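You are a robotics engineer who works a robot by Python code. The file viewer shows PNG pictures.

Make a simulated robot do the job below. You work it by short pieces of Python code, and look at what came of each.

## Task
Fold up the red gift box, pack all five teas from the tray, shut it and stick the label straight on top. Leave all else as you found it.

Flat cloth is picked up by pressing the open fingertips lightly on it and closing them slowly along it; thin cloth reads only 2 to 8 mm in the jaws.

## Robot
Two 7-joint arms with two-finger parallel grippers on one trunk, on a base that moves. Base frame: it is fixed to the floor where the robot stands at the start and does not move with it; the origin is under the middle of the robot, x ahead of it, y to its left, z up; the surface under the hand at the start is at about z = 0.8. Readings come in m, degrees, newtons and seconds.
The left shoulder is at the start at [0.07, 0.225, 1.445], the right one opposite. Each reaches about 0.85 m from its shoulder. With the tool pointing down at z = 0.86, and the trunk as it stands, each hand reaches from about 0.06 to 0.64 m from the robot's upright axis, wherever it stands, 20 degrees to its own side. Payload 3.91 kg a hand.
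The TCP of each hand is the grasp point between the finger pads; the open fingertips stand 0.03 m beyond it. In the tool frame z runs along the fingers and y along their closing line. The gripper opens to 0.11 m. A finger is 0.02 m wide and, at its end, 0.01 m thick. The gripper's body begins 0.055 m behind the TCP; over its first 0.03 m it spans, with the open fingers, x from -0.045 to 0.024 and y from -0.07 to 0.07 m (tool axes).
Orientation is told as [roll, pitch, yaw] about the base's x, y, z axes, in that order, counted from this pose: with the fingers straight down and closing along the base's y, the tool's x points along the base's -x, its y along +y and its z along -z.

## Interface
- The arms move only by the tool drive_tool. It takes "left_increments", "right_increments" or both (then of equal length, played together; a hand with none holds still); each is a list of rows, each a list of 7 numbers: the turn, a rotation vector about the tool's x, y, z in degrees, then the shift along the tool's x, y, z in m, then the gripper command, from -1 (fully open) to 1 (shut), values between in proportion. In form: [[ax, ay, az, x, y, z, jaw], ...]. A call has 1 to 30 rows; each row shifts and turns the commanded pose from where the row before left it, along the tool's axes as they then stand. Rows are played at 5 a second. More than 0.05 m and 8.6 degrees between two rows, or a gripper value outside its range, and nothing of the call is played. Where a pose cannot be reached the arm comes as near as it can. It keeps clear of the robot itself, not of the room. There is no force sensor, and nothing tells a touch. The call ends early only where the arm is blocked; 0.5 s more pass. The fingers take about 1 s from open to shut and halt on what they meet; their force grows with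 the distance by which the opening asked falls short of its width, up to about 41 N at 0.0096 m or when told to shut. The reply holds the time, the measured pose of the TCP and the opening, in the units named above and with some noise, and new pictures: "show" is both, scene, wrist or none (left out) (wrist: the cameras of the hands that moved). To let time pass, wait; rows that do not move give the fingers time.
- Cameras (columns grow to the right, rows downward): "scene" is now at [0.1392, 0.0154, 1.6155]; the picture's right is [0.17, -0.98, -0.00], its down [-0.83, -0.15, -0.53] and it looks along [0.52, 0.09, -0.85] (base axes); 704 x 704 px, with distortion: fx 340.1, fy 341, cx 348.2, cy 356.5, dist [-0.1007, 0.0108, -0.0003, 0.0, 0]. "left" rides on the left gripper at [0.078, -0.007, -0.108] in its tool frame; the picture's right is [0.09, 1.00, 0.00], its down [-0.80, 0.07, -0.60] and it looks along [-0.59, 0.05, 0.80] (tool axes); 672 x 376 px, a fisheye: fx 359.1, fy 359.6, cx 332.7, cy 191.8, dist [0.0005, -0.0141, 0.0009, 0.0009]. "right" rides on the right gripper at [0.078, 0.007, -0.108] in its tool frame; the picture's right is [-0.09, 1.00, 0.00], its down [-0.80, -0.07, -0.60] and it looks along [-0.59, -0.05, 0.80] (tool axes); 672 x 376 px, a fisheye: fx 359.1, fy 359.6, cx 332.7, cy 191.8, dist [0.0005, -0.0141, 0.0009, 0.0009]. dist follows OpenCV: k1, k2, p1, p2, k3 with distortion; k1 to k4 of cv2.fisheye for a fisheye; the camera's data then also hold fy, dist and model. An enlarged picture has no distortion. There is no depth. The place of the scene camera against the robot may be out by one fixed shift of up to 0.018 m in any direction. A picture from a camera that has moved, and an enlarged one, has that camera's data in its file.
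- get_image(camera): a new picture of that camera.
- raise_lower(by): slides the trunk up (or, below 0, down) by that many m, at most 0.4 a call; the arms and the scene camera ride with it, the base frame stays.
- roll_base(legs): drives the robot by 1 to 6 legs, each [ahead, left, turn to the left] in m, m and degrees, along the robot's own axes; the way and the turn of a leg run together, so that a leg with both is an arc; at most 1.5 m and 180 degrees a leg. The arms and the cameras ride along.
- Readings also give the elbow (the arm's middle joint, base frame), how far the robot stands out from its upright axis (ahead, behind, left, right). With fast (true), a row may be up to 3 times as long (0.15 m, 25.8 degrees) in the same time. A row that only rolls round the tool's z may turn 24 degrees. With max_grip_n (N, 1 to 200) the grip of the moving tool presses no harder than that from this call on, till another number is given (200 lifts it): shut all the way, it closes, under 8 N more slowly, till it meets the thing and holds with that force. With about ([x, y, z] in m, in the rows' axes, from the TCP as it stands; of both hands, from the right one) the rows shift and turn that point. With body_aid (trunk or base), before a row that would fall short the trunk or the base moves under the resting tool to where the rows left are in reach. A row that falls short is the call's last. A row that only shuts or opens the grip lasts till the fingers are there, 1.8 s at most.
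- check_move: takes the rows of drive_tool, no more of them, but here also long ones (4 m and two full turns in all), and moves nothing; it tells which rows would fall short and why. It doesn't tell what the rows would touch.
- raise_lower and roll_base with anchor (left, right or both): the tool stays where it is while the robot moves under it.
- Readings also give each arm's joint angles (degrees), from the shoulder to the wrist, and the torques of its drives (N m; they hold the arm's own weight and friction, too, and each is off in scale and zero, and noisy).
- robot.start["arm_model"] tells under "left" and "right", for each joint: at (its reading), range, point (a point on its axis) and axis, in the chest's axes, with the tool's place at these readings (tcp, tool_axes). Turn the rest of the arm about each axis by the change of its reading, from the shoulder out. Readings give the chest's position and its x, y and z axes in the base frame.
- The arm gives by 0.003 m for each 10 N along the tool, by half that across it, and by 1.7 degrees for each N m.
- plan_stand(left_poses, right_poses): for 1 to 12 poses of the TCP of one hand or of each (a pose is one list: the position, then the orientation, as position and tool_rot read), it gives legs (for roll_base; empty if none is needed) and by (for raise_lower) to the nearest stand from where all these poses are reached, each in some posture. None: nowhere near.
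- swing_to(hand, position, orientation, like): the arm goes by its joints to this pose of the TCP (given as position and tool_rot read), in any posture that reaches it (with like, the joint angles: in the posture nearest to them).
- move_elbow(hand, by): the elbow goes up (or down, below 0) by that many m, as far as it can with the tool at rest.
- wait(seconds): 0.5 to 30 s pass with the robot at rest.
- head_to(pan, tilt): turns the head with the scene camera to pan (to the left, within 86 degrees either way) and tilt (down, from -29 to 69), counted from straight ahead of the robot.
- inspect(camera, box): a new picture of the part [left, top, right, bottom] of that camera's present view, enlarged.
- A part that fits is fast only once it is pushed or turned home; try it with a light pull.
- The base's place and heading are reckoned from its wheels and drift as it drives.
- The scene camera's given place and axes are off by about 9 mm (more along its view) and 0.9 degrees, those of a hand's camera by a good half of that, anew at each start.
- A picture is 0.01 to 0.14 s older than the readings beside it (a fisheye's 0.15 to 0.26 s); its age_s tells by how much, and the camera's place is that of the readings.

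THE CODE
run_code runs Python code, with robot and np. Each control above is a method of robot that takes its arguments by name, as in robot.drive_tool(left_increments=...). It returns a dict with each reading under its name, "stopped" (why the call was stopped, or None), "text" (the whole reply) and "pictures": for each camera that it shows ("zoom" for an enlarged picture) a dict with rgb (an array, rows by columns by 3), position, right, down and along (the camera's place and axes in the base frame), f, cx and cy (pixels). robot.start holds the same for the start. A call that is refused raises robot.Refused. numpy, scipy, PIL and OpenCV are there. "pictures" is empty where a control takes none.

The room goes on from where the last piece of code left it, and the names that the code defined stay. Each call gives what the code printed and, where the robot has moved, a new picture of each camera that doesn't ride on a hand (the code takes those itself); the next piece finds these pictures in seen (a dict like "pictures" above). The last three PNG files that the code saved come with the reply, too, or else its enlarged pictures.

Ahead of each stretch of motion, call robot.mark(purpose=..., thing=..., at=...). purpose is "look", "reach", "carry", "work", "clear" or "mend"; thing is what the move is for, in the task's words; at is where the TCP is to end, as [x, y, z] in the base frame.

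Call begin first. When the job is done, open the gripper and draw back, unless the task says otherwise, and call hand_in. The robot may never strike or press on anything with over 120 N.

Request:
begin()

```text
The code runs in /workdir/runs/start0.
clock: 0.0
left_position: [0.4891, 0.2644, 0.9769]
left_tool_rot: [0.0, 0.1, 0.0]
left_gripper_width: 0.1101
left_joint angles: [7.3, 0.7, 5.4, 88.8, -0.3, -96.0, -5.2]
left_joint torques: [13.67, 1.47, -0.45, 6.46, 0.04, 0.02, -0.01]
left_elbow: [0.1265, 0.2293, 1.1484]
right_position: [0.4212, -0.1421, 1.0135]
right_tool_rot: [0.0, 0.0, 0.0]
right_gripper_width: 0.11
right_joint angles: [-3.8, -4.8, -5.5, 105.8, -22.9, -103.4, 27.5]
right_joint torques: [7.73, -2.35, -0.45, 7.83, 0.02, -0.06, 0.03]
right_elbow: [0.0738, -0.1984, 1.1454]
trunk travel left (down, up): [-0.94, 0.0]
robot x, y, heading: [0.0029, 0.0003, -0.3]
stands out: [0.535, 0.265, 0.335, 0.284]
chest position: [0.0058, 0.0003, 1.4452]
chest axes: [[1.0, 0.0, -0.003], [0.0, 1.0, -0.0004], [0.003, 0.0004, 1.0]]
head pan, tilt: [9.9, 57.8]
at 0 s; pictures: scene
```

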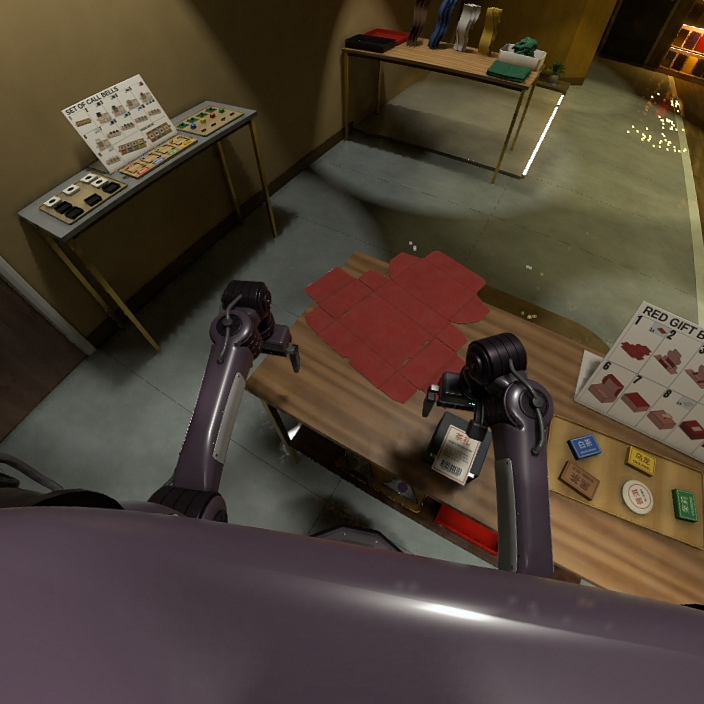

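```python
from PIL import Image
import json
print({k:v for k,v in robot.start.items() if k not in ('pictures','text')})
p=robot.start['pictures']['scene']
print({k:v for k,v in p.items() if k!='rgb'})
def save(pic,name): Image.fromarray(pic['rgb']).save(name)
r=robot.inspect(camera='scene',box=[280,230,510,430]); save(r['pictures']['zoom'],'a.png'); z1=r['pictures']['zoom']
print({k:v for k,v in z1.items() if k!='rgb'}, z1['rgb'].shape)
r=robot.inspect(camera='scene',box=[560,290,704,470]); save(r['pictures']['zoom'],'b.png')
r=robot.inspect(camera='scene',box=[410,390,704,560]); save(r['pictures']['zoom'],'c.png')
```

```text
{'stopped': None, 'clock': 0.0, 'left_position': [0.4891, 0.2644, 0.9769], 'left_tool_rot': [0.0, 0.1, 0.0], 'left_gripper_width': 0.1101, 'left_joint angles': [7.3, 0.7, 5.4, 88.8, -0.3, -96.0, -5.2], 'left_joint torques': [13.67, 1.47, -0.45, 6.46, 0.04, 0.02, -0.01], 'left_elbow': [0.1265, 0.2293, 1.1484], 'right_position': [0.4212, -0.1421, 1.0135], 'right_tool_rot': [0.0, 0.0, 0.0], 'right_gripper_width': 0.11, 'right_joint angles': [-3.8, -4.8, -5.5, 105.8, -22.9, -103.4, 27.5], 'right_joint torques': [7.73, -2.35, -0.45, 7.83, 0.02, -0.06, 0.03], 'right_elbow': [0.0738, -0.1984, 1.1454], 'trunk travel left (down, up)': [-0.94, 0.0], 'robot x, y, heading': [0.0029, 0.0003, -0.3], 'stands out': [0.535, 0.265, 0.335, 0.284], 'chest position': [0.0058, 0.0003, 1.4452], 'chest axes': [[1.0, 0.0, -0.003], [0.0, 1.0, -0.0004], [0.003, 0.0004, 1.0]], 'head pan, tilt': [9.9, 57.8], 'arm_model': {'left': {'at': [7.26, 0.66, 5.44, 88.78, -0.28, -95.95, -5.2], 'range': [[-66.0, 170.0], [-23.0, 147.0], [-147.0, 147.0], [2.0, 144.0], [-84.0, 84.0], [-115.0, 115.0], [-172.0, 172.0]], 'point': [[0.0656, 0.1544, 0.0005], [0.0656, 0.2244, 0.0005], [0.0773, 0.2255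, -0.0888], [0.1242, 0.2299, -0.2944], [0.4084, 0.2571, -0.2832], [0.4826, 0.2639, -0.2751], [0.4829, 0.2639, -0.3301]], 'axis': [[0.0, -1.0, -0.0004], [0.9916, -0.0001, 0.1295], [-0.1295, -0.0119, 0.9915], [0.0955, -0.9954, 0.0006], [-0.1084, -0.0098, 0.9941], [0.0908, -0.9959, 0.0], [-0.0051, -0.0004, 1.0]], 'slides': [False, False, False, False, False, False, False], 'tcp': [0.4836, 0.264, -0.4651], 'tool_axes': [[-1.0, -0.0001, -0.0051], [-0.0001, 1.0, 0.0004], [0.0051, 0.0004, -1.0]]}, 'right': {'at': [-3.79, -4.83, -5.48, 105.82, -22.88, -103.4, 27.49], 'range': [[-66.0, 170.0], [-23.0, 147.0], [-147.0, 147.0], [2.0, 144.0], [-84.0, 84.0], [-115.0, 115.0], [-172.0, 172.0]], 'point': [[0.0656, -0.1556, 0.0003], [0.0656, -0.2256, 0.0003], [0.06, -0.218, -0.0892], [0.0667, -0.1983, -0.2991], [0.3483, -0.1766, -0.2563], [0.4129, -0.143, -0.2385], [0.4132, -0.1429, -0.2935]], 'axis': [[0.0, -1.0, -0.0004], [-0.998, 0.0, 0.063], [-0.0628, 0.0846, -0.9944], [0.0901, -0.9919, -0.0901], [0.2106, 0.1074, -0.9717], [0.4615, -0.8872, 0.002], [0.0051, 0.0005, -1.0]], 'slides': [False, False, False, False, False, False, False], 'tcp': [0.4139, -0.1429, -0.4285], 'tool_axes': [[-1.0, 0.0001, -0.0051], [0.0001, 1.0, 0.0005], [0.0051, 0.0005, -1.0]]}}}
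{'position': array([0.1392, 0.0154, 1.6155]), 'right': array([ 1.724e-01, -9.850e-01, -1.000e-04]), 'down': array([-0.835 , -0.1461, -0.5305]), 'along': array([ 0.5226,  0.0916, -0.8477]), 'f': 340.1, 'cx': 348.2, 'cy': 356.5, 'fy': 341.0, 'dist': array([-0.1007,  0.0108, -0.0003,  0.    ,  0.    ]), 'model': 'radial', 'age_s': 0.049}
{'position': array([0.1392, 0.0154, 1.6155]), 'right': array([ 1.724e-01, -9.850e-01, -1.000e-04]), 'down': array([-0.835 , -0.1461, -0.5305]), 'along': array([ 0.5226,  0.0916, -0.8477]), 'f': 1007.8, 'cx': 205.8, 'cy': 434.4, 'age_s': 0.049} (704, 704, 3)
at 0 s; pictures: a.png, b.png, c.png
```

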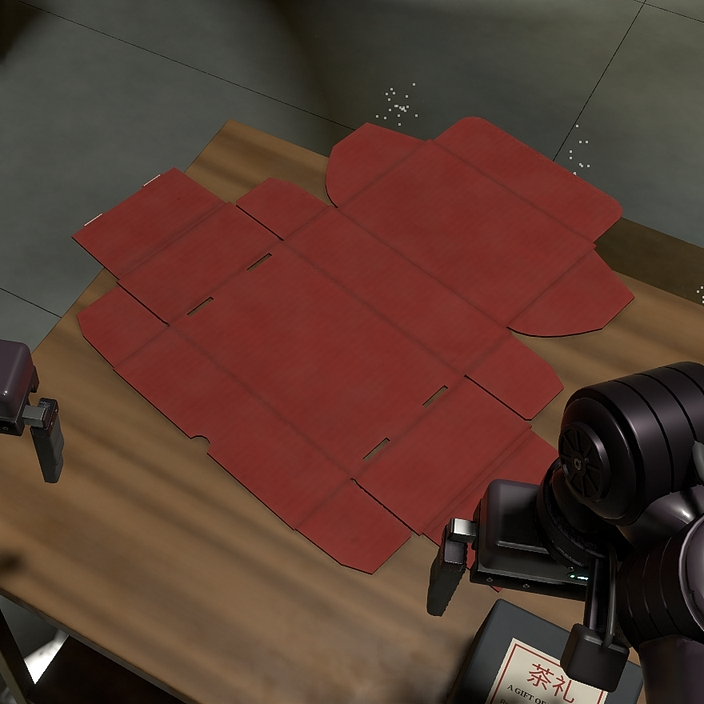

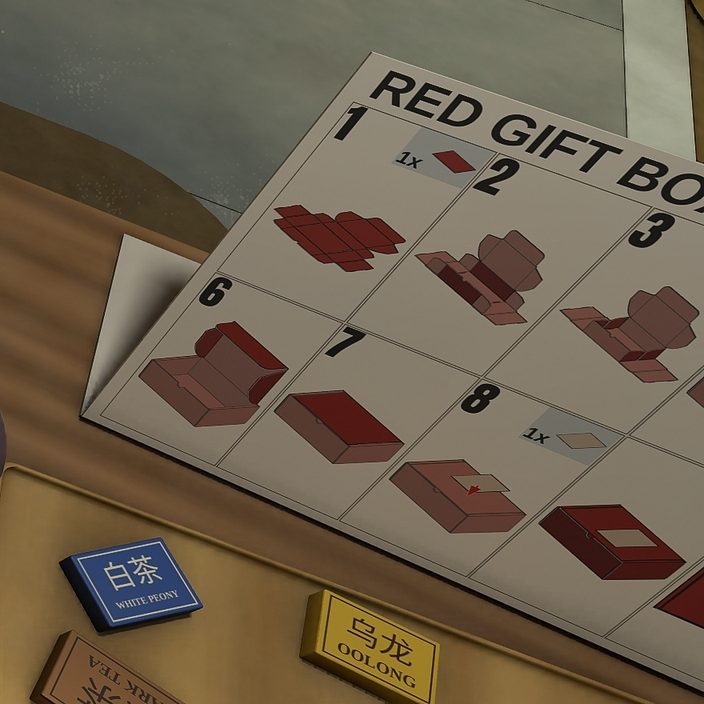

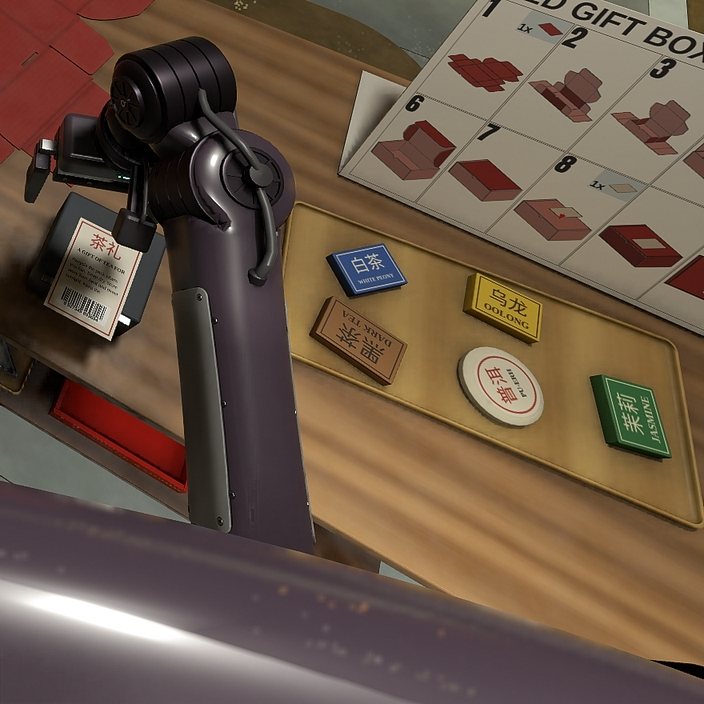

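```python
robot.mark(purpose='look',thing='instruction sheet and tray',at=[0.42,-0.142,1.0135])
S0=robot.start['pictures']['scene']
r=robot.head_to(pan=-45,tilt=48); S1=r['pictures']['scene']; save(S1,'s.png'); print(r['text'])
```

```text
clock: 1.6
left_position: [0.4893, 0.2646, 0.977]
left_tool_rot: [0.0, 0.1, 0.0]
left_gripper_width: 0.1101
left_joint angles: [7.3, 0.6, 5.5, 88.7, -0.3, -96.0, -5.2]
left_joint torques: [13.84, 1.63, -0.5, 6.46, 0.06, 0.0, 0.0]
left_elbow: [0.1265, 0.2293, 1.1484]
right_position: [0.4213, -0.1422, 1.0133]
right_tool_rot: [0.0, 0.0, 0.0]
right_gripper_width: 0.11
right_joint angles: [-3.7, -4.8, -5.5, 105.7, -22.9, -103.4, 27.5]
right_joint torques: [7.82, -2.12, -0.44, 7.6, -0.01, -0.04, 0.03]
right_elbow: [0.0738, -0.1984, 1.1454]
trunk travel left (down, up): [-0.94, 0.0]
robot x, y, heading: [0.0029, 0.0003, -0.3]
stands out: [0.535, 0.265, 0.335, 0.284]
chest position: [0.0058, 0.0003, 1.4452]
chest axes: [[1.0, 0.0, -0.0031], [0.0, 1.0, -0.0004], [0.0031, 0.0004, 1.0]]
head pan, tilt: [-44.9, 47.9]
at 2 s; pictures: scene, s.png
```

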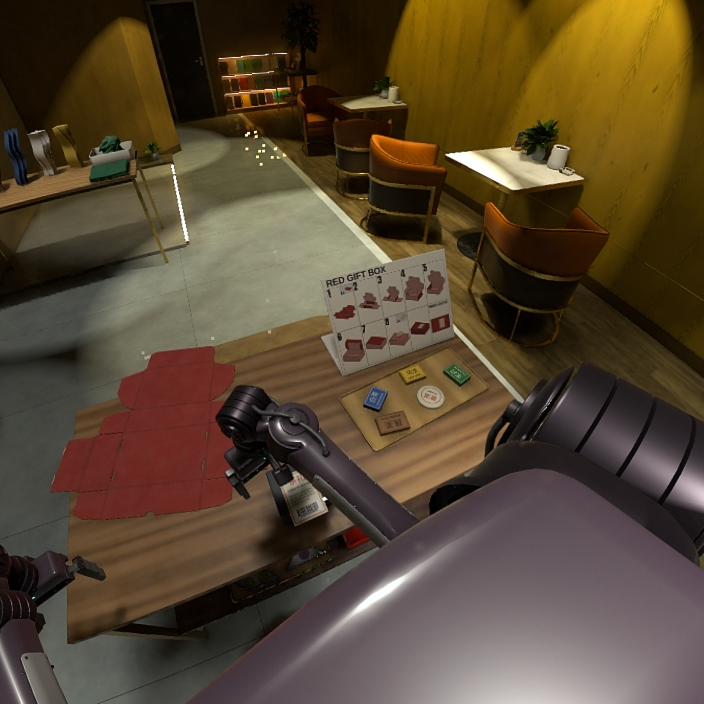

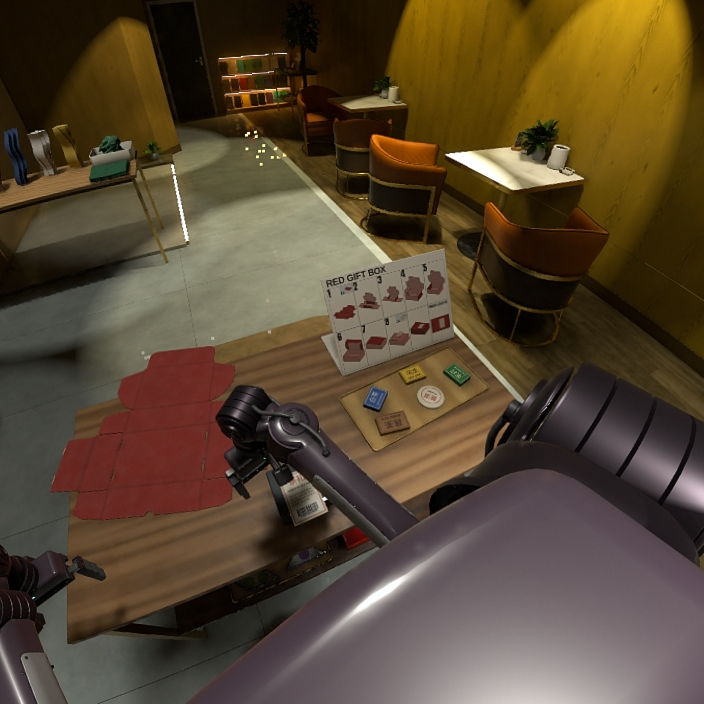

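```python
def zoom(box,name,cam='scene'):
    r=robot.inspect(camera=cam,box=[int(b) for b in box]); z=r['pictures']['zoom']; save(z,name); return z
zoom([318,245,462,385],'a.png')
zoom([322,268,398,344],'b.png')
zoom([386,262,460,340],'c.png')
```

```text
at 2 s; pictures: a.png, b.png, c.png
```

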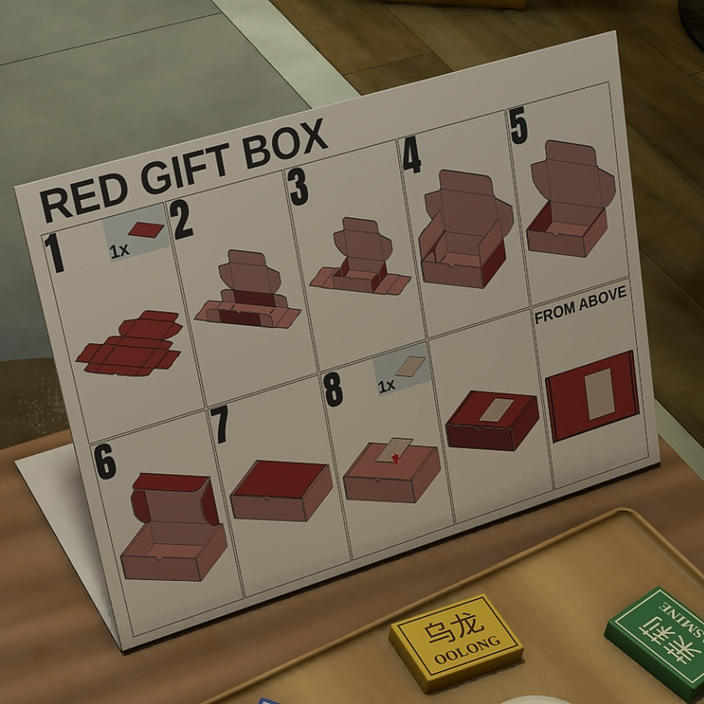

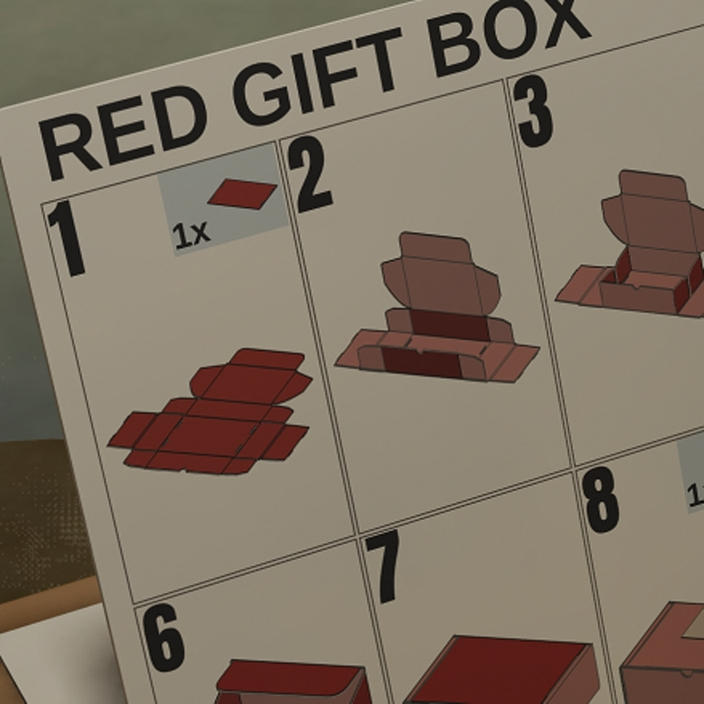

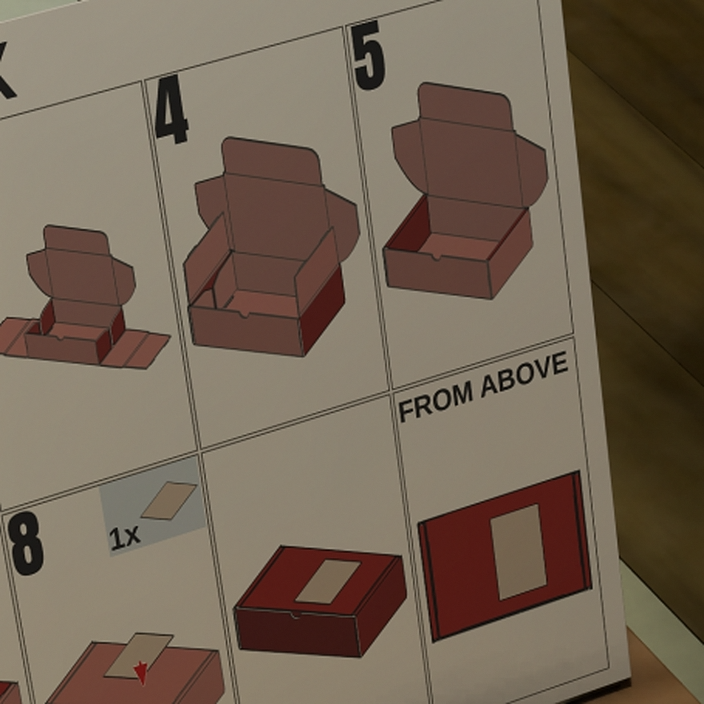

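```python
import cv2
from scipy.spatial.transform import Rotation as Rot
def camR(p): return np.array([p['right'],p['down'],p['along']]).T
def camK(p): return np.array([[p['f'],0,p['cx']],[0,p.get('fy',p['f']),p['cy']],[0,0,1.]])
def proj(p,P):
    P=np.atleast_2d(np.array(P,float)); C=(P-np.array(p['position']))@camR(p)
    x=C[:,0]/C[:,2]; y=C[:,1]/C[:,2]
    m=p.get('model')
    if m=='radial':
        d=p['dist']; r2=x*x+y*y; k=1+d[0]*r2+d[1]*r2**2+d[4]*r2**3
        x,y=x*k+2*d[2]*x*y+d[3]*(r2+2*x*x), y*k+d[2]*(r2+2*y*y)+2*d[3]*x*y
    elif m is not None and 'fish' in m:
        d=p['dist']; rr=np.hypot(C[:,0],C[:,1])+1e-12; th=np.arctan2(rr,C[:,2]); td=th*(1+d[0]*th**2+d[1]*th**4+d[2]*th**6+d[3]*th**8)
        x,y=C[:,0]/rr*td,C[:,1]/rr*td
    return np.stack([x*p['f']+p['cx'],y*p.get('fy',p['f'])+p['cy']],1)
def rays(p,uv):
    uv=np.atleast_2d(np.array(uv,float)); m=p.get('model')
    if m=='radial':
        n=cv2.undistortPointsIter(uv.reshape(-1,1,2),camK(p),np.array(p['dist']),None,None,(3,100,1e-10)).reshape(-1,2)
    elif m is not None and 'fish' in m:
        n=cv2.fisheye.undistortPoints(uv.reshape(-1,1,2),camK(p),np.array(p['dist'])).reshape(-1,2)
    else:
        n=(uv-[p['cx'],p['cy']])/[p['f'],p.get('fy',p['f'])]
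    d=np.c_[n,np.ones(len(n))]@camR(p).T
    return d/np.linalg.norm(d,axis=1,keepdims=True)
def onz(p,uv,z):
    d=rays(p,uv); o=np.array(p['position']); return o+d*((z-o[2])/d[:,2])[:,None]
def tri(obs):
    A=np.zeros((3,3));b=np.zeros(3)
    for p,uv in obs:
        d=rays(p,uv)[0]; M=np.eye(3)-np.outer(d,d); A+=M; b+=M@np.array(p['position'])
    X=np.linalg.solve(A,b); return X,[np.linalg.norm(np.cross(X-p['position'],rays(p,uv)[0])) for p,uv in obs]
L0=robot.get_image(camera='left')['pictures']['left']; R0=robot.get_image(camera='right')['pictures']['right']
print({k:v for k,v in L0.items() if k!='rgb'})
print({k:v for k,v in R0.items() if k!='rgb'})
save(L0,'a.png'); save(R0,'b.png')
zB1=zoom([45,335,255,535],'c.png')
```

```text
{'position': array([0.4103, 0.2588, 1.0849]), 'right': array([-8.95e-02,  9.96e-01, -3.00e-04]), 'down': array([0.8022, 0.0723, 0.5926]), 'along': array([ 0.5904,  0.0528, -0.8054]), 'f': 359.1, 'cx': 332.7, 'cy': 191.8, 'fy': 359.6, 'dist': array([ 0.0005, -0.0141,  0.0009,  0.0009]), 'model': 'fisheye', 'age_s': 0.196}
{'position': array([ 0.3424, -0.1359,  1.1234]), 'right': array([0.0883, 0.9961, 0.0015]), 'down': array([ 0.8022, -0.072 ,  0.5926]), 'along': array([ 0.5905, -0.0511, -0.8054]), 'f': 359.1, 'cx': 332.7, 'cy': 191.8, 'fy': 359.6, 'dist': array([ 0.0005, -0.0141,  0.0009,  0.0009]), 'model': 'fisheye', 'age_s': 0.224}
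at 2 s; pictures: a.png, b.png, c.png
```

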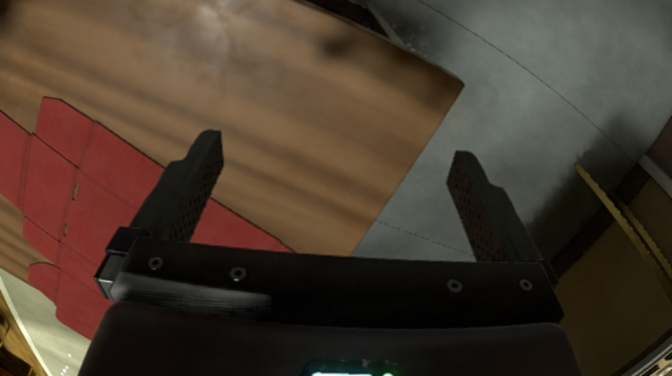

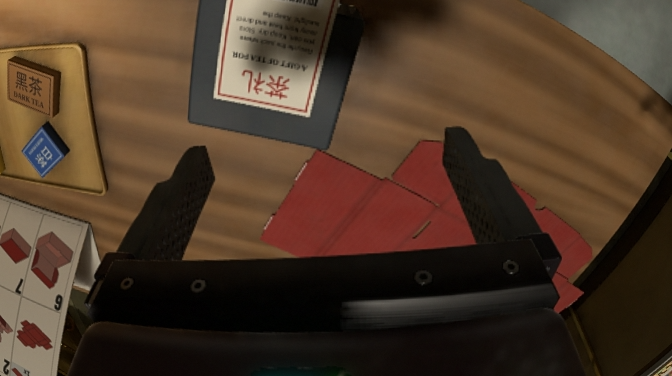

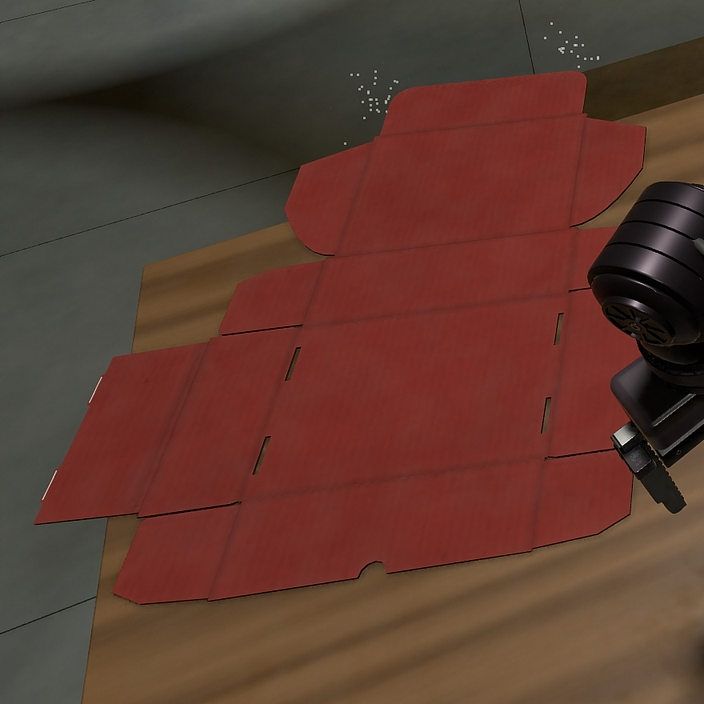

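```python
def topview(p,z,xr,yr,res=0.001,O=None,ang=0,grid=0.05):
    # image: up=+x, left=+y in a frame (O,ang)
    xs=np.arange(xr[1],xr[0],-res); ys=np.arange(yr[1],yr[0],-res)
    X,Y=np.meshgrid(xs,ys,indexing='ij'); c,s=np.cos(np.radians(ang)),np.sin(np.radians(ang)); O=np.zeros(2) if O is None else np.array(O)
    P=np.stack([O[0]+c*X-s*Y,O[1]+s*X+c*Y,np.full_like(X,z)],-1).reshape(-1,3)
    uv=proj(p,P).reshape(X.shape+(2,)).astype(np.float32)
    im=cv2.remap(p['rgb'],uv[...,0],uv[...,1],cv2.INTER_CUBIC)
    if grid:
        for gx in np.arange(np.ceil(xr[0]/grid)*grid,xr[1],grid):
            r=int(round((xr[1]-gx)/res)); cv2.line(im,(0,r),(8,r),(255,255,0),1); cv2.putText(im,'%.2f'%gx,(9,r+4),0,0.35,(255,255,0),1)
            for gy in np.arange(np.ceil(yr[0]/grid)*grid,yr[1],grid):
                cc=int(round((yr[1]-gy)/res)); cv2.circle(im,(cc,r),1,(0,255,255),-1)
        for gy in np.arange(np.ceil(yr[0]/grid)*grid,yr[1],grid):
            cc=int(round((yr[1]-gy)/res)); cv2.putText(im,'%.2f'%gy,(cc-14,12),0,0.35,(255,255,0),1)
    return im
def sv(im,n): Image.fromarray(im).save(n)
# right-front ear tip corner, table corner
print(tri([(z1,(373,573)),(L0,(43,97)),(zB1,(630,515))]))
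print(tri([(z1,(373,573)),(L0,(43,97))]))
print(tri([(S0,(246,388)),(L0,(464,84))]),tri([(S1,(67,643)),(L0,(464,84))]))
print(tri([(z1,(373,573)),(R0,(421,140))]))
print(tri([(L0,(43,97)),(R0,(421,140))]))
sv(topview(S0,0.8,(0.0,1.15),(-0.9,0.55),0.0015,grid=0.1),'a.png')
sv(topview(S1,0.8,(0.0,1.15),(-0.9,0.55),0.0015,grid=0.1),'b.png')
```

```text
(array([ 0.53555173, -0.06735737,  0.77332118]), [np.float64(0.002810518196477496), np.float64(0.0019206814495175827), np.float64(0.0011491831071646858)])
(array([ 0.53638553, -0.06851715,  0.77220876]), [np.float64(0.0022694103990798715), np.float64(0.0022694103990799036)])
(array([0.48295541, 0.35454886, 0.83394978]), [np.float64(0.0099270662854586), np.float64(0.00992706628545847)]) (array([0.49672255, 0.37225396, 0.80316337]), [np.float64(0.006785791324349682), np.float64(0.0067857913243497105)])
(array([ 0.51479835, -0.06365313,  0.81709971]), [np.float64(0.002600147177723335), np.float64(0.0026001471777234515)])
(array([ 0.52983663, -0.05549828,  0.78378947]), [np.float64(0.0004308856320810311), np.float64(0.0004308856320811128)])
at 2 s; pictures: a.png, b.png
```

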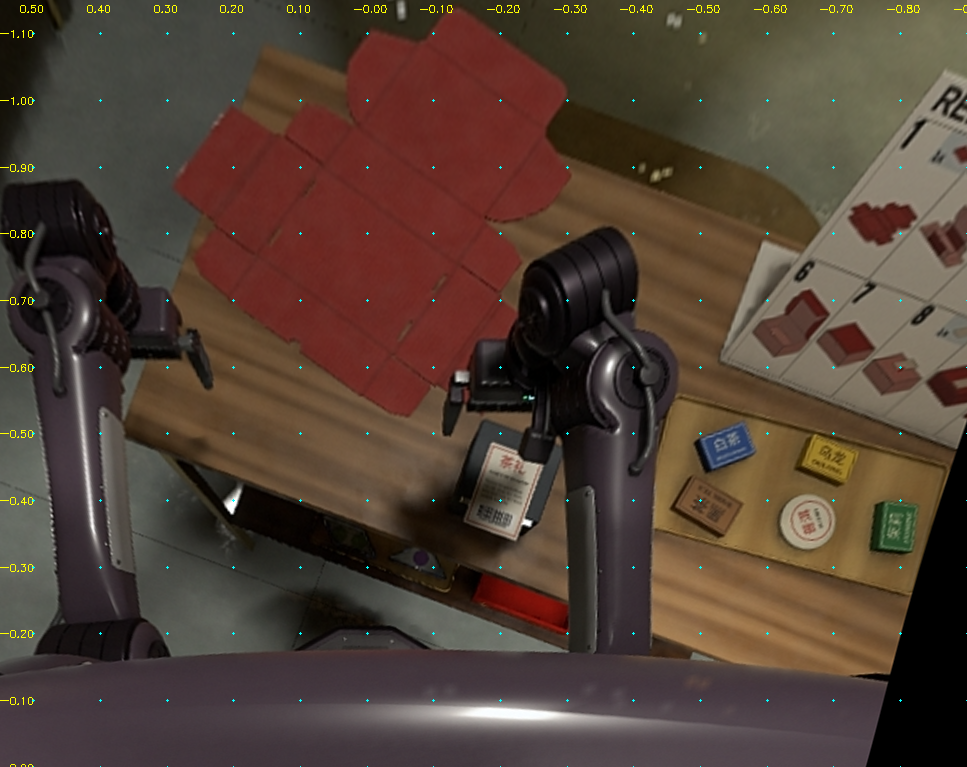

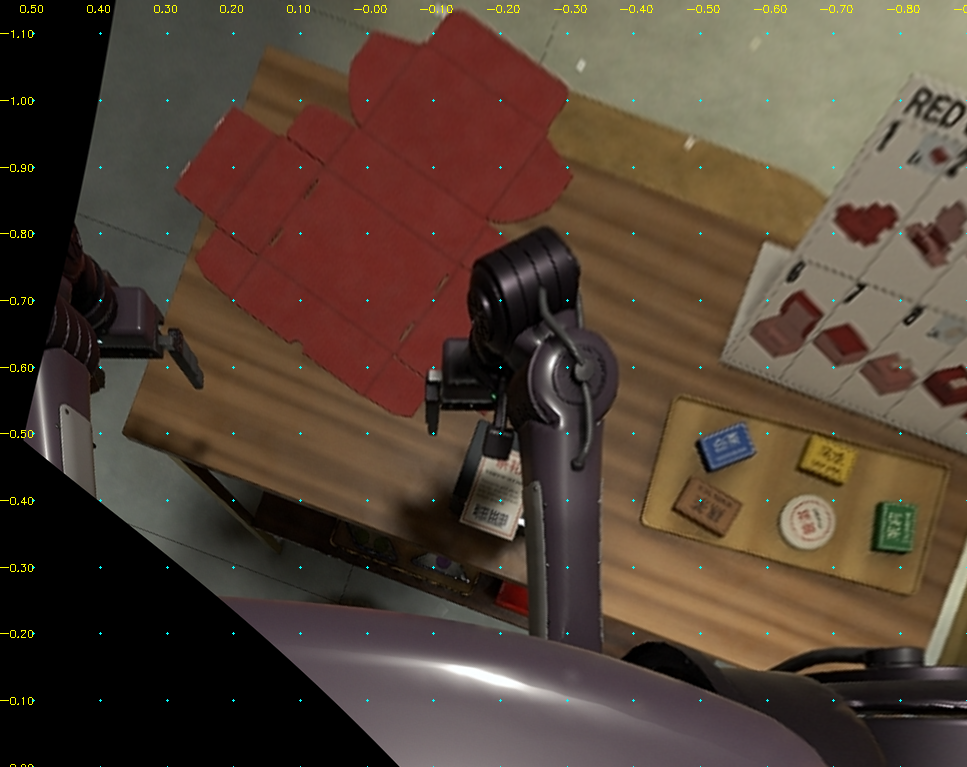

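```python
zA=zoom([48,405,168,525],'a.png')
zB=zoom([140,400,260,520],'b.png')
zC=zoom([112,335,242,465],'c.png')
```

```text
at 2 s; pictures: a.png, b.png, c.png
```

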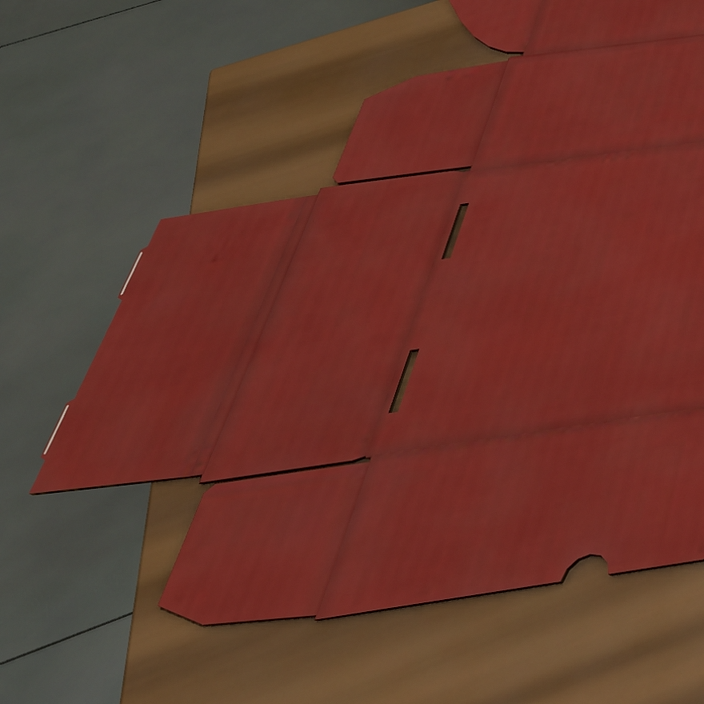

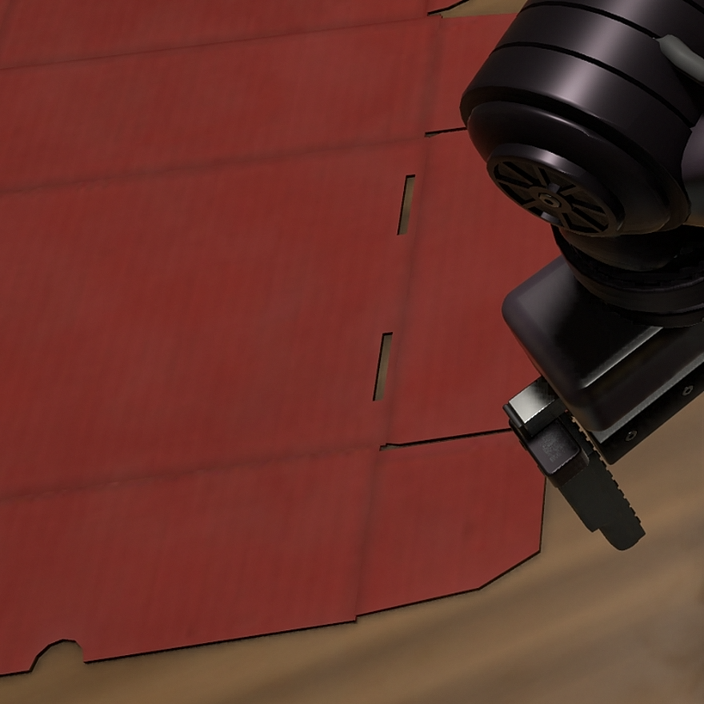

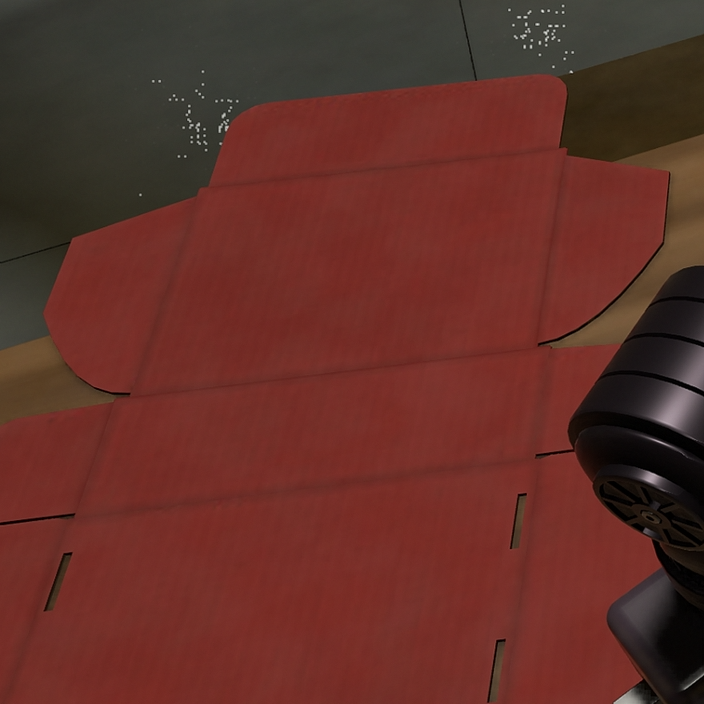

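```python
zL=zoom([0,80,200,300],'a.png','left')
zR=zoom([250,110,470,270],'b.png','right')
zR2=zoom([170,0,380,170],'c.png','right')
for z in (zL,zR,zR2): print({k:v for k,v in z.items() if k!='rgb'},z['rgb'].shape)
```

```text
{'position': array([0.4103, 0.2588, 1.0849]), 'right': array([-8.95e-02,  9.96e-01, -3.00e-04]), 'down': array([0.8022, 0.0723, 0.5926]), 'along': array([ 0.5904,  0.0528, -0.8054]), 'f': 638.7, 'cx': 919.2, 'cy': 341.4, 'age_s': 0.196} (672, 672, 3)
{'position': array([ 0.3424, -0.1359,  1.1234]), 'right': array([0.0883, 0.9961, 0.0015]), 'down': array([ 0.8022, -0.072 ,  0.5926]), 'along': array([ 0.5905, -0.0511, -0.8054]), 'f': 1036.6, 'cx': 247.2, 'cy': 341.7, 'age_s': 0.224} (672, 672, 3)
{'position': array([ 0.3424, -0.1359,  1.1234]), 'right': array([0.0883, 0.9961, 0.0015]), 'down': array([ 0.8022, -0.072 ,  0.5926]), 'along': array([ 0.5905, -0.0511, -0.8054]), 'f': 967.9, 'cx': 529.6, 'cy': 677.2, 'age_s': 0.224} (672, 672, 3)
at 2 s; pictures: a.png, b.png, c.png
```

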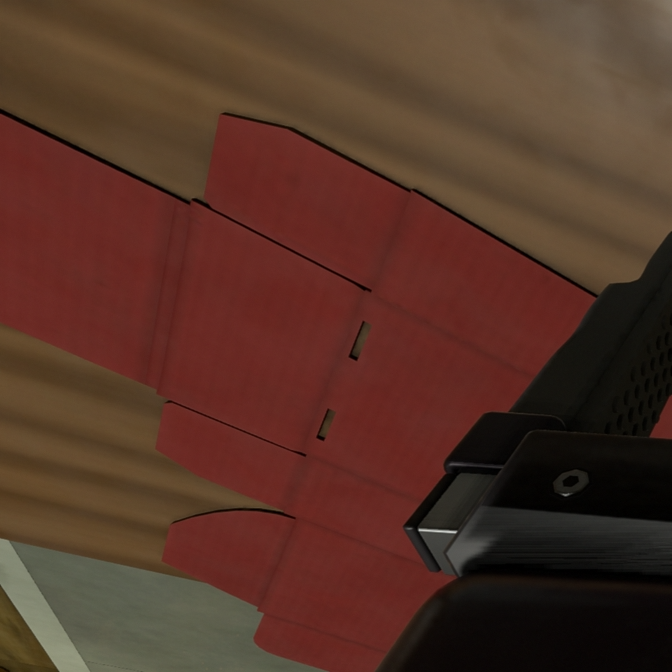

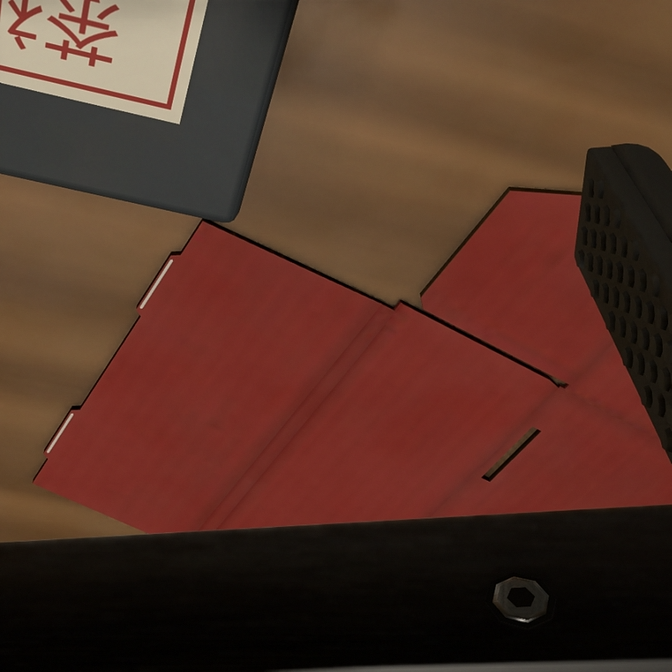

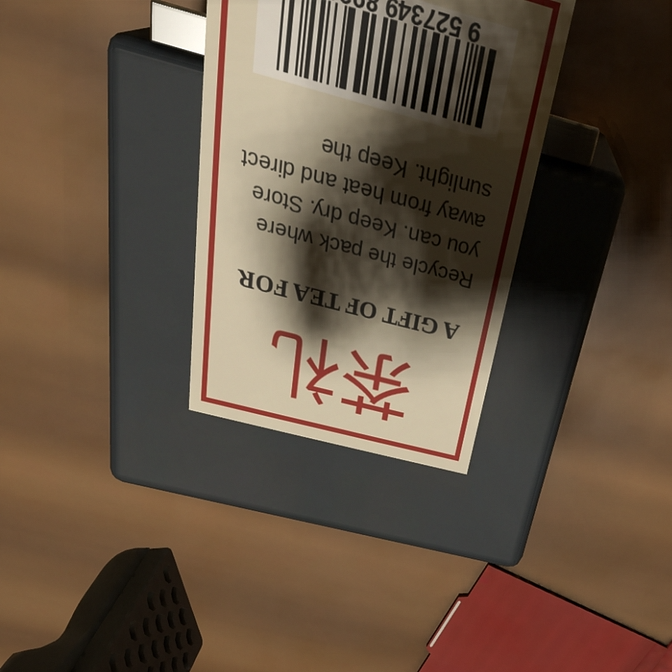

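```python
from scipy.optimize import least_squares
obs={
'P1':[(z1,'S',(373,573)),(zL,'L',(223,114)),(zR,'R',(510,190)),(zB,'S',(540,550))],
'P2':[(z1,'S',(343,565)),(zL,'L',(291,128)),(zB,'S',(479,588))],
'P3':[(z1,'S',(295,529)),(zL,'L',(413,191)),(zB,'S',(356,620))],
'P4':[(z1,'S',(355,480)),(zL,'L',(371,291)),(zR,'R',(566,385)),(zB,'S',(381,446))],
'P5':[(z1,'S',(376,449)),(zL,'L',(360,341)),(zR,'R',(511,455)),(zB,'S',(383,366))],
'P6':[(z1,'S',(435,396)),(zL,'L',(326,424)),(zB,'S',(406,204)),(zC,'S',(518,521))],
'P7':[(zL,'L',(195,201)),(zR,'R',(401,302)),(z1,'S',(420,535))],
'P8':[(zR,'R',(204,222)),(z1,'S',(498,590))],
'P9':[(z1,'S',(465,376)),(zL,'L',(306,455)),(zB,'S',(425,133)),(zC,'S',(536,455))],
'P10':[(z1,'S',(510,329)),(zL,'L',(295,518)),(zC,'S',(538,344))],
'P11':[(z1,'S',(602,329)),(zL,'L',(173,523)),(zC,'S',(663,241))],
'P12':[(z1,'S',(634,297)),(zL,'L',(163,558)),(zC,'S',(669,172))],
'TC':[(S0,'S',(246,387)),(L0,'L',(464,84)),(S1,'S',(67,643))],
}
CAL={'S':np.zeros(9),'L':np.zeros(6),'R':np.zeros(6)}
def fix(p,k,cal=None):
    c=(cal or CAL)[k]; q=dict(p); Rm=camR(p); Rn=Rm@Rot.from_rotvec(c[:3]).as_matrix()
    q['right'],q['down'],q['along']=Rn.T
    q['position']=np.array(p['position'])+Rm@c[3:6]+(c[6:9] if len(c)>6 else 0); return q
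names=list(obs)
def unpack(x): return {'S':x[:9],'L':x[9:15],'R':x[15:21]}
def res(x):
    cal=unpack(x); out=[]
    for i,n in enumerate(names):
        P=[x[22+2*i],x[23+2*i],x[21]-(0.003 if n=='TC' else 0)]
        for p,k,uv in obs[n]: out+=list((proj(fix(p,k,cal),P)[0]-uv)/1.5)
    d=np.radians(1)
    out+=list(x[:3]/(0.55*d))+list(x[3:6]/[.005,.005,.008])+list(x[6:9]/0.007)
    for o in (9,15): out+=list(x[o:o+3]/(0.3*d))+list(x[o+3:o+6]/0.003)
    return np.array(out)
x0=np.r_[np.zeros(21),0.8,np.concatenate([onz(obs[n][0][0],obs[n][0][2],0.8)[0,:2] for n in names])]
sol=least_squares(res,x0); x=sol.x; CAL=unpack(x)
cov=np.linalg.inv(sol.jac.T@sol.jac)
np.set_printoptions(precision=4,suppress=True,linewidth=150)
print(CAL,x[21],np.sqrt(cov[21,21]),sol.cost); print(np.round(res(x),1))
for i,n in enumerate(names): print(n,x[22+2*i:24+2*i])
```

```text
{'S': array([ 0.0016, -0.0057, -0.0082, -0.0038,  0.0017, -0.0027, -0.0022,  0.002 ,  0.0007]), 'L': array([-0.0006, -0.0093, -0.0032, -0.0001,  0.0002, -0.0018]), 'R': array([-0.0001, -0.0017, -0.0002, -0.0001,  0.0001,  0.0022])} 0.7889816170810959 0.0041488056417586325 15.387963063606504
[ 0.1  0.3 -0.1  0.4 -0.3 -0.7 -0.6 -0.2 -0.5 -0.5 -0.5  0.3  0.1  0.3  0.2  0.5  0.2 -0.4 -0.4 -0.4 -1.5 -0.8 -0.  -0.2 -0.5  0.5  0.5  0.5  1.
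  0.5  1.2 -0.1 -0.2 -0.5  0.1 -0.4  0.5  0.6  1.1 -0.   0.3  0.2  0.2 -0.4 -0.6 -0.4  0.6  0.6  0.2 -0.2  0.3  0.1  0.6  0.4  0.5 -0.2  0.1 -0.
  0.2  0.3 -0.2 -0.  -1.3 -0.9 -0.1 -0.6  0.5 -0.4  0.1 -0.3 -0.9  0.1 -0.8  0.3  0.3  0.6 -0.2  0.7 -0.3  0.2 -1.4 -0.4 -0.3  0.3  0.9  0.4  0.2
 -0.6 -0.8 -0.8  0.3 -0.3 -0.3  0.3  0.1 -0.1 -1.8 -0.6 -0.   0.1 -0.6 -0.  -0.3 -0.  -0.   0.   0.7]
P1 [ 0.5282 -0.0579]
P2 [ 0.532  -0.0297]
P3 [0.5586 0.0164]
P4 [ 0.6217 -0.0296]
P5 [ 0.6581 -0.0496]
P6 [ 0.73   -0.1009]
P7 [ 0.5744 -0.0965]
P8 [ 0.5319 -0.1687]
P9 [ 0.7616 -0.1289]
P10 [ 0.8312 -0.1692]
P11 [ 0.8479 -0.2655]
P12 [ 0.8959 -0.3   ]
TC [0.499  0.3823]
at 2 s; pictures: none, as the robot has not moved
```

```python
ZT=0.789
def F(p,k='S'): return fix(p,k)
sl=np.array([onz(F(zA),(456,231),ZT)[0],onz(F(zA),(404,381),ZT)[0],onz(F(zB),(406,204),ZT)[0],onz(F(zB),(383,366),ZT)[0]])
O=sl.mean(0)[:2]; d=(sl[0]+sl[1]-sl[2]-sl[3]); ang=np.degrees(np.arctan2(d[1],d[0]))-90
print(sl,O,ang)
def toB(P,O=O,ang=ang):
    P=np.atleast_2d(P); c,s=np.cos(np.radians(ang)),np.sin(np.radians(ang)); D=P[:,:2]-O
    return np.c_[c*D[:,0]+s*D[:,1],-s*D[:,0]+c*D[:,1]]
print(toB(sl))
for n,z,pts in [('A',zA,[(31,494),(162,218),(201,483),(320,188),(370,457),(470,167),(317,619),(204,625),(161,607),(208,487),(335,183),(363,99),(414,76),(509,57),(523,53),(68,404),(44,455),(141,252),(122,295),(468,204),(443,258),(418,349),(390,412),(563,582),(610,575),(592,555)]),
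                ('C',zC,[(199,188),(566,148),(70,238),(44,314),(130,394),(538,344),(669,172),(663,241),(258,104),(545,74),(208,186),(560,148)]),
                ('B',zB,[(356,620),(381,446),(425,133),(540,550),(479,588)])]:
    for q in pts: print(n,q,toB(onz(F(z),q,ZT))[0])
sv(topview(F(z1),ZT,(-0.2,0.42),(-0.33,0.33),0.0007,O,ang),'a.png')
sv(topview(F(zL,'L'),ZT,(-0.2,0.2),(-0.33,0.0),0.0004,O,ang),'b.png')
```

```text
[[ 0.8714  0.0975  0.789 ]
 [ 0.7996  0.1493  0.789 ]
 [ 0.7303 -0.1008  0.789 ]
 [ 0.6579 -0.0495  0.789 ]] [0.7648 0.0241] -35.45489372310477
[[ 0.0443  0.1216]
 [-0.0443  0.1221]
 [ 0.0444 -0.1218]
 [-0.0444 -0.122 ]]
A (31, 494) [-0.0775  0.2921]
A (162, 218) [0.0789 0.2926]
A (201, 483) [-0.0849  0.208 ]
A (320, 188) [0.0855 0.2092]
A (370, 457) [-0.0843  0.1263]
A (470, 167) [0.0866 0.1262]
A (317, 619) [-0.1631  0.125 ]
A (204, 625) [-0.1575  0.1785]
A (161, 607) [-0.1456  0.2027]
A (208, 487) [-0.0877  0.2036]
A (335, 183) [0.0876 0.2016]
A (363, 99) [0.1459 0.2053]
A (414, 76) [0.1586 0.1798]
A (509, 57) [0.1643 0.1255]
A (523, 53) [0.1661 0.1176]
A (68, 404) [-0.0301  0.2953]
A (44, 455) [-0.0571  0.295 ]
A (141, 252) [0.0579 0.2953]
A (122, 295) [0.0317 0.2944]
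A (468, 204) [0.0613 0.12  ]
A (443, 258) [0.0278 0.1238]
A (418, 349) [-0.0266  0.1204]
A (390, 412) [-0.0609  0.1239]
A (563, 582) [-0.1638  0.0104]
A (610, 575) [-0.164  -0.0119]
A (592, 555) [-0.1527 -0.0007]
C (199, 188) [0.3278 0.1176]
C (566, 148) [ 0.3274 -0.1181]
C (70, 238) [0.2962 0.1889]
C (44, 314) [0.2353 0.1864]
C (130, 394) [0.1657 0.1174]
C (538, 344) [ 0.1658 -0.1186]
C (669, 172) [ 0.2951 -0.1883]
C (663, 241) [ 0.2359 -0.1885]
C (258, 104) [0.4012 0.0967]
C (545, 74) [ 0.4009 -0.0959]
C (208, 186) [0.3287 0.1122]
C (560, 148) [ 0.328  -0.1141]
B (356, 620) [-0.1638 -0.1262]
B (381, 446) [-0.0849 -0.1264]
B (425, 133) [ 0.0864 -0.1264]
B (540, 550) [-0.1454 -0.2046]
B (479, 588) [-0.1581 -0.1788]
at 2 s; pictures: a.png, b.png
```

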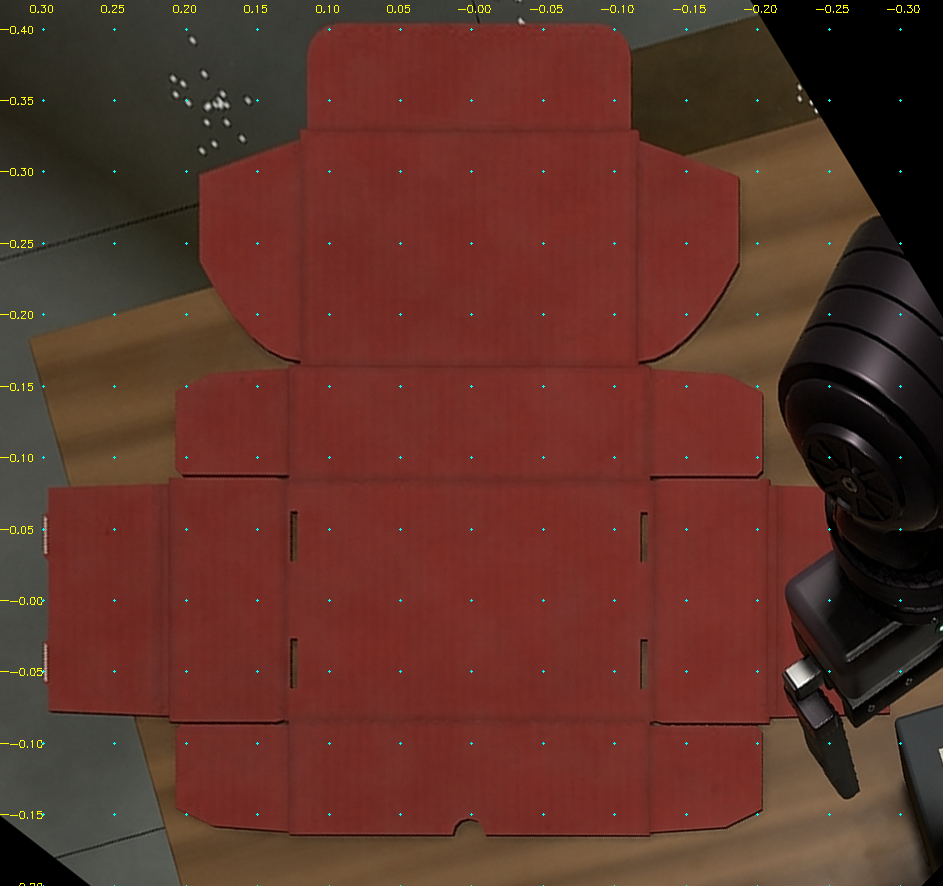

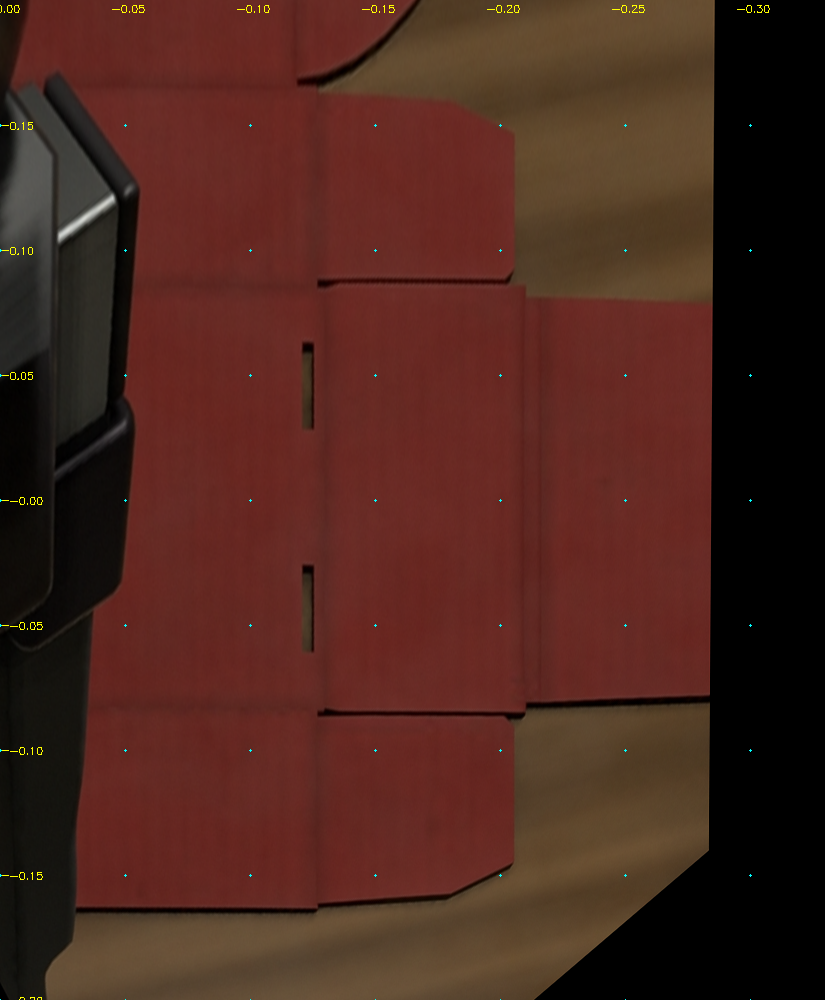

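```python
zD=zoom([255,445,345,535],'a.png')
zH=zoom([205,375,335,505],'b.png')
zH2=zoom([0,515,125,640],'c.png')
```

```text
at 2 s; pictures: a.png, b.png, c.png
```

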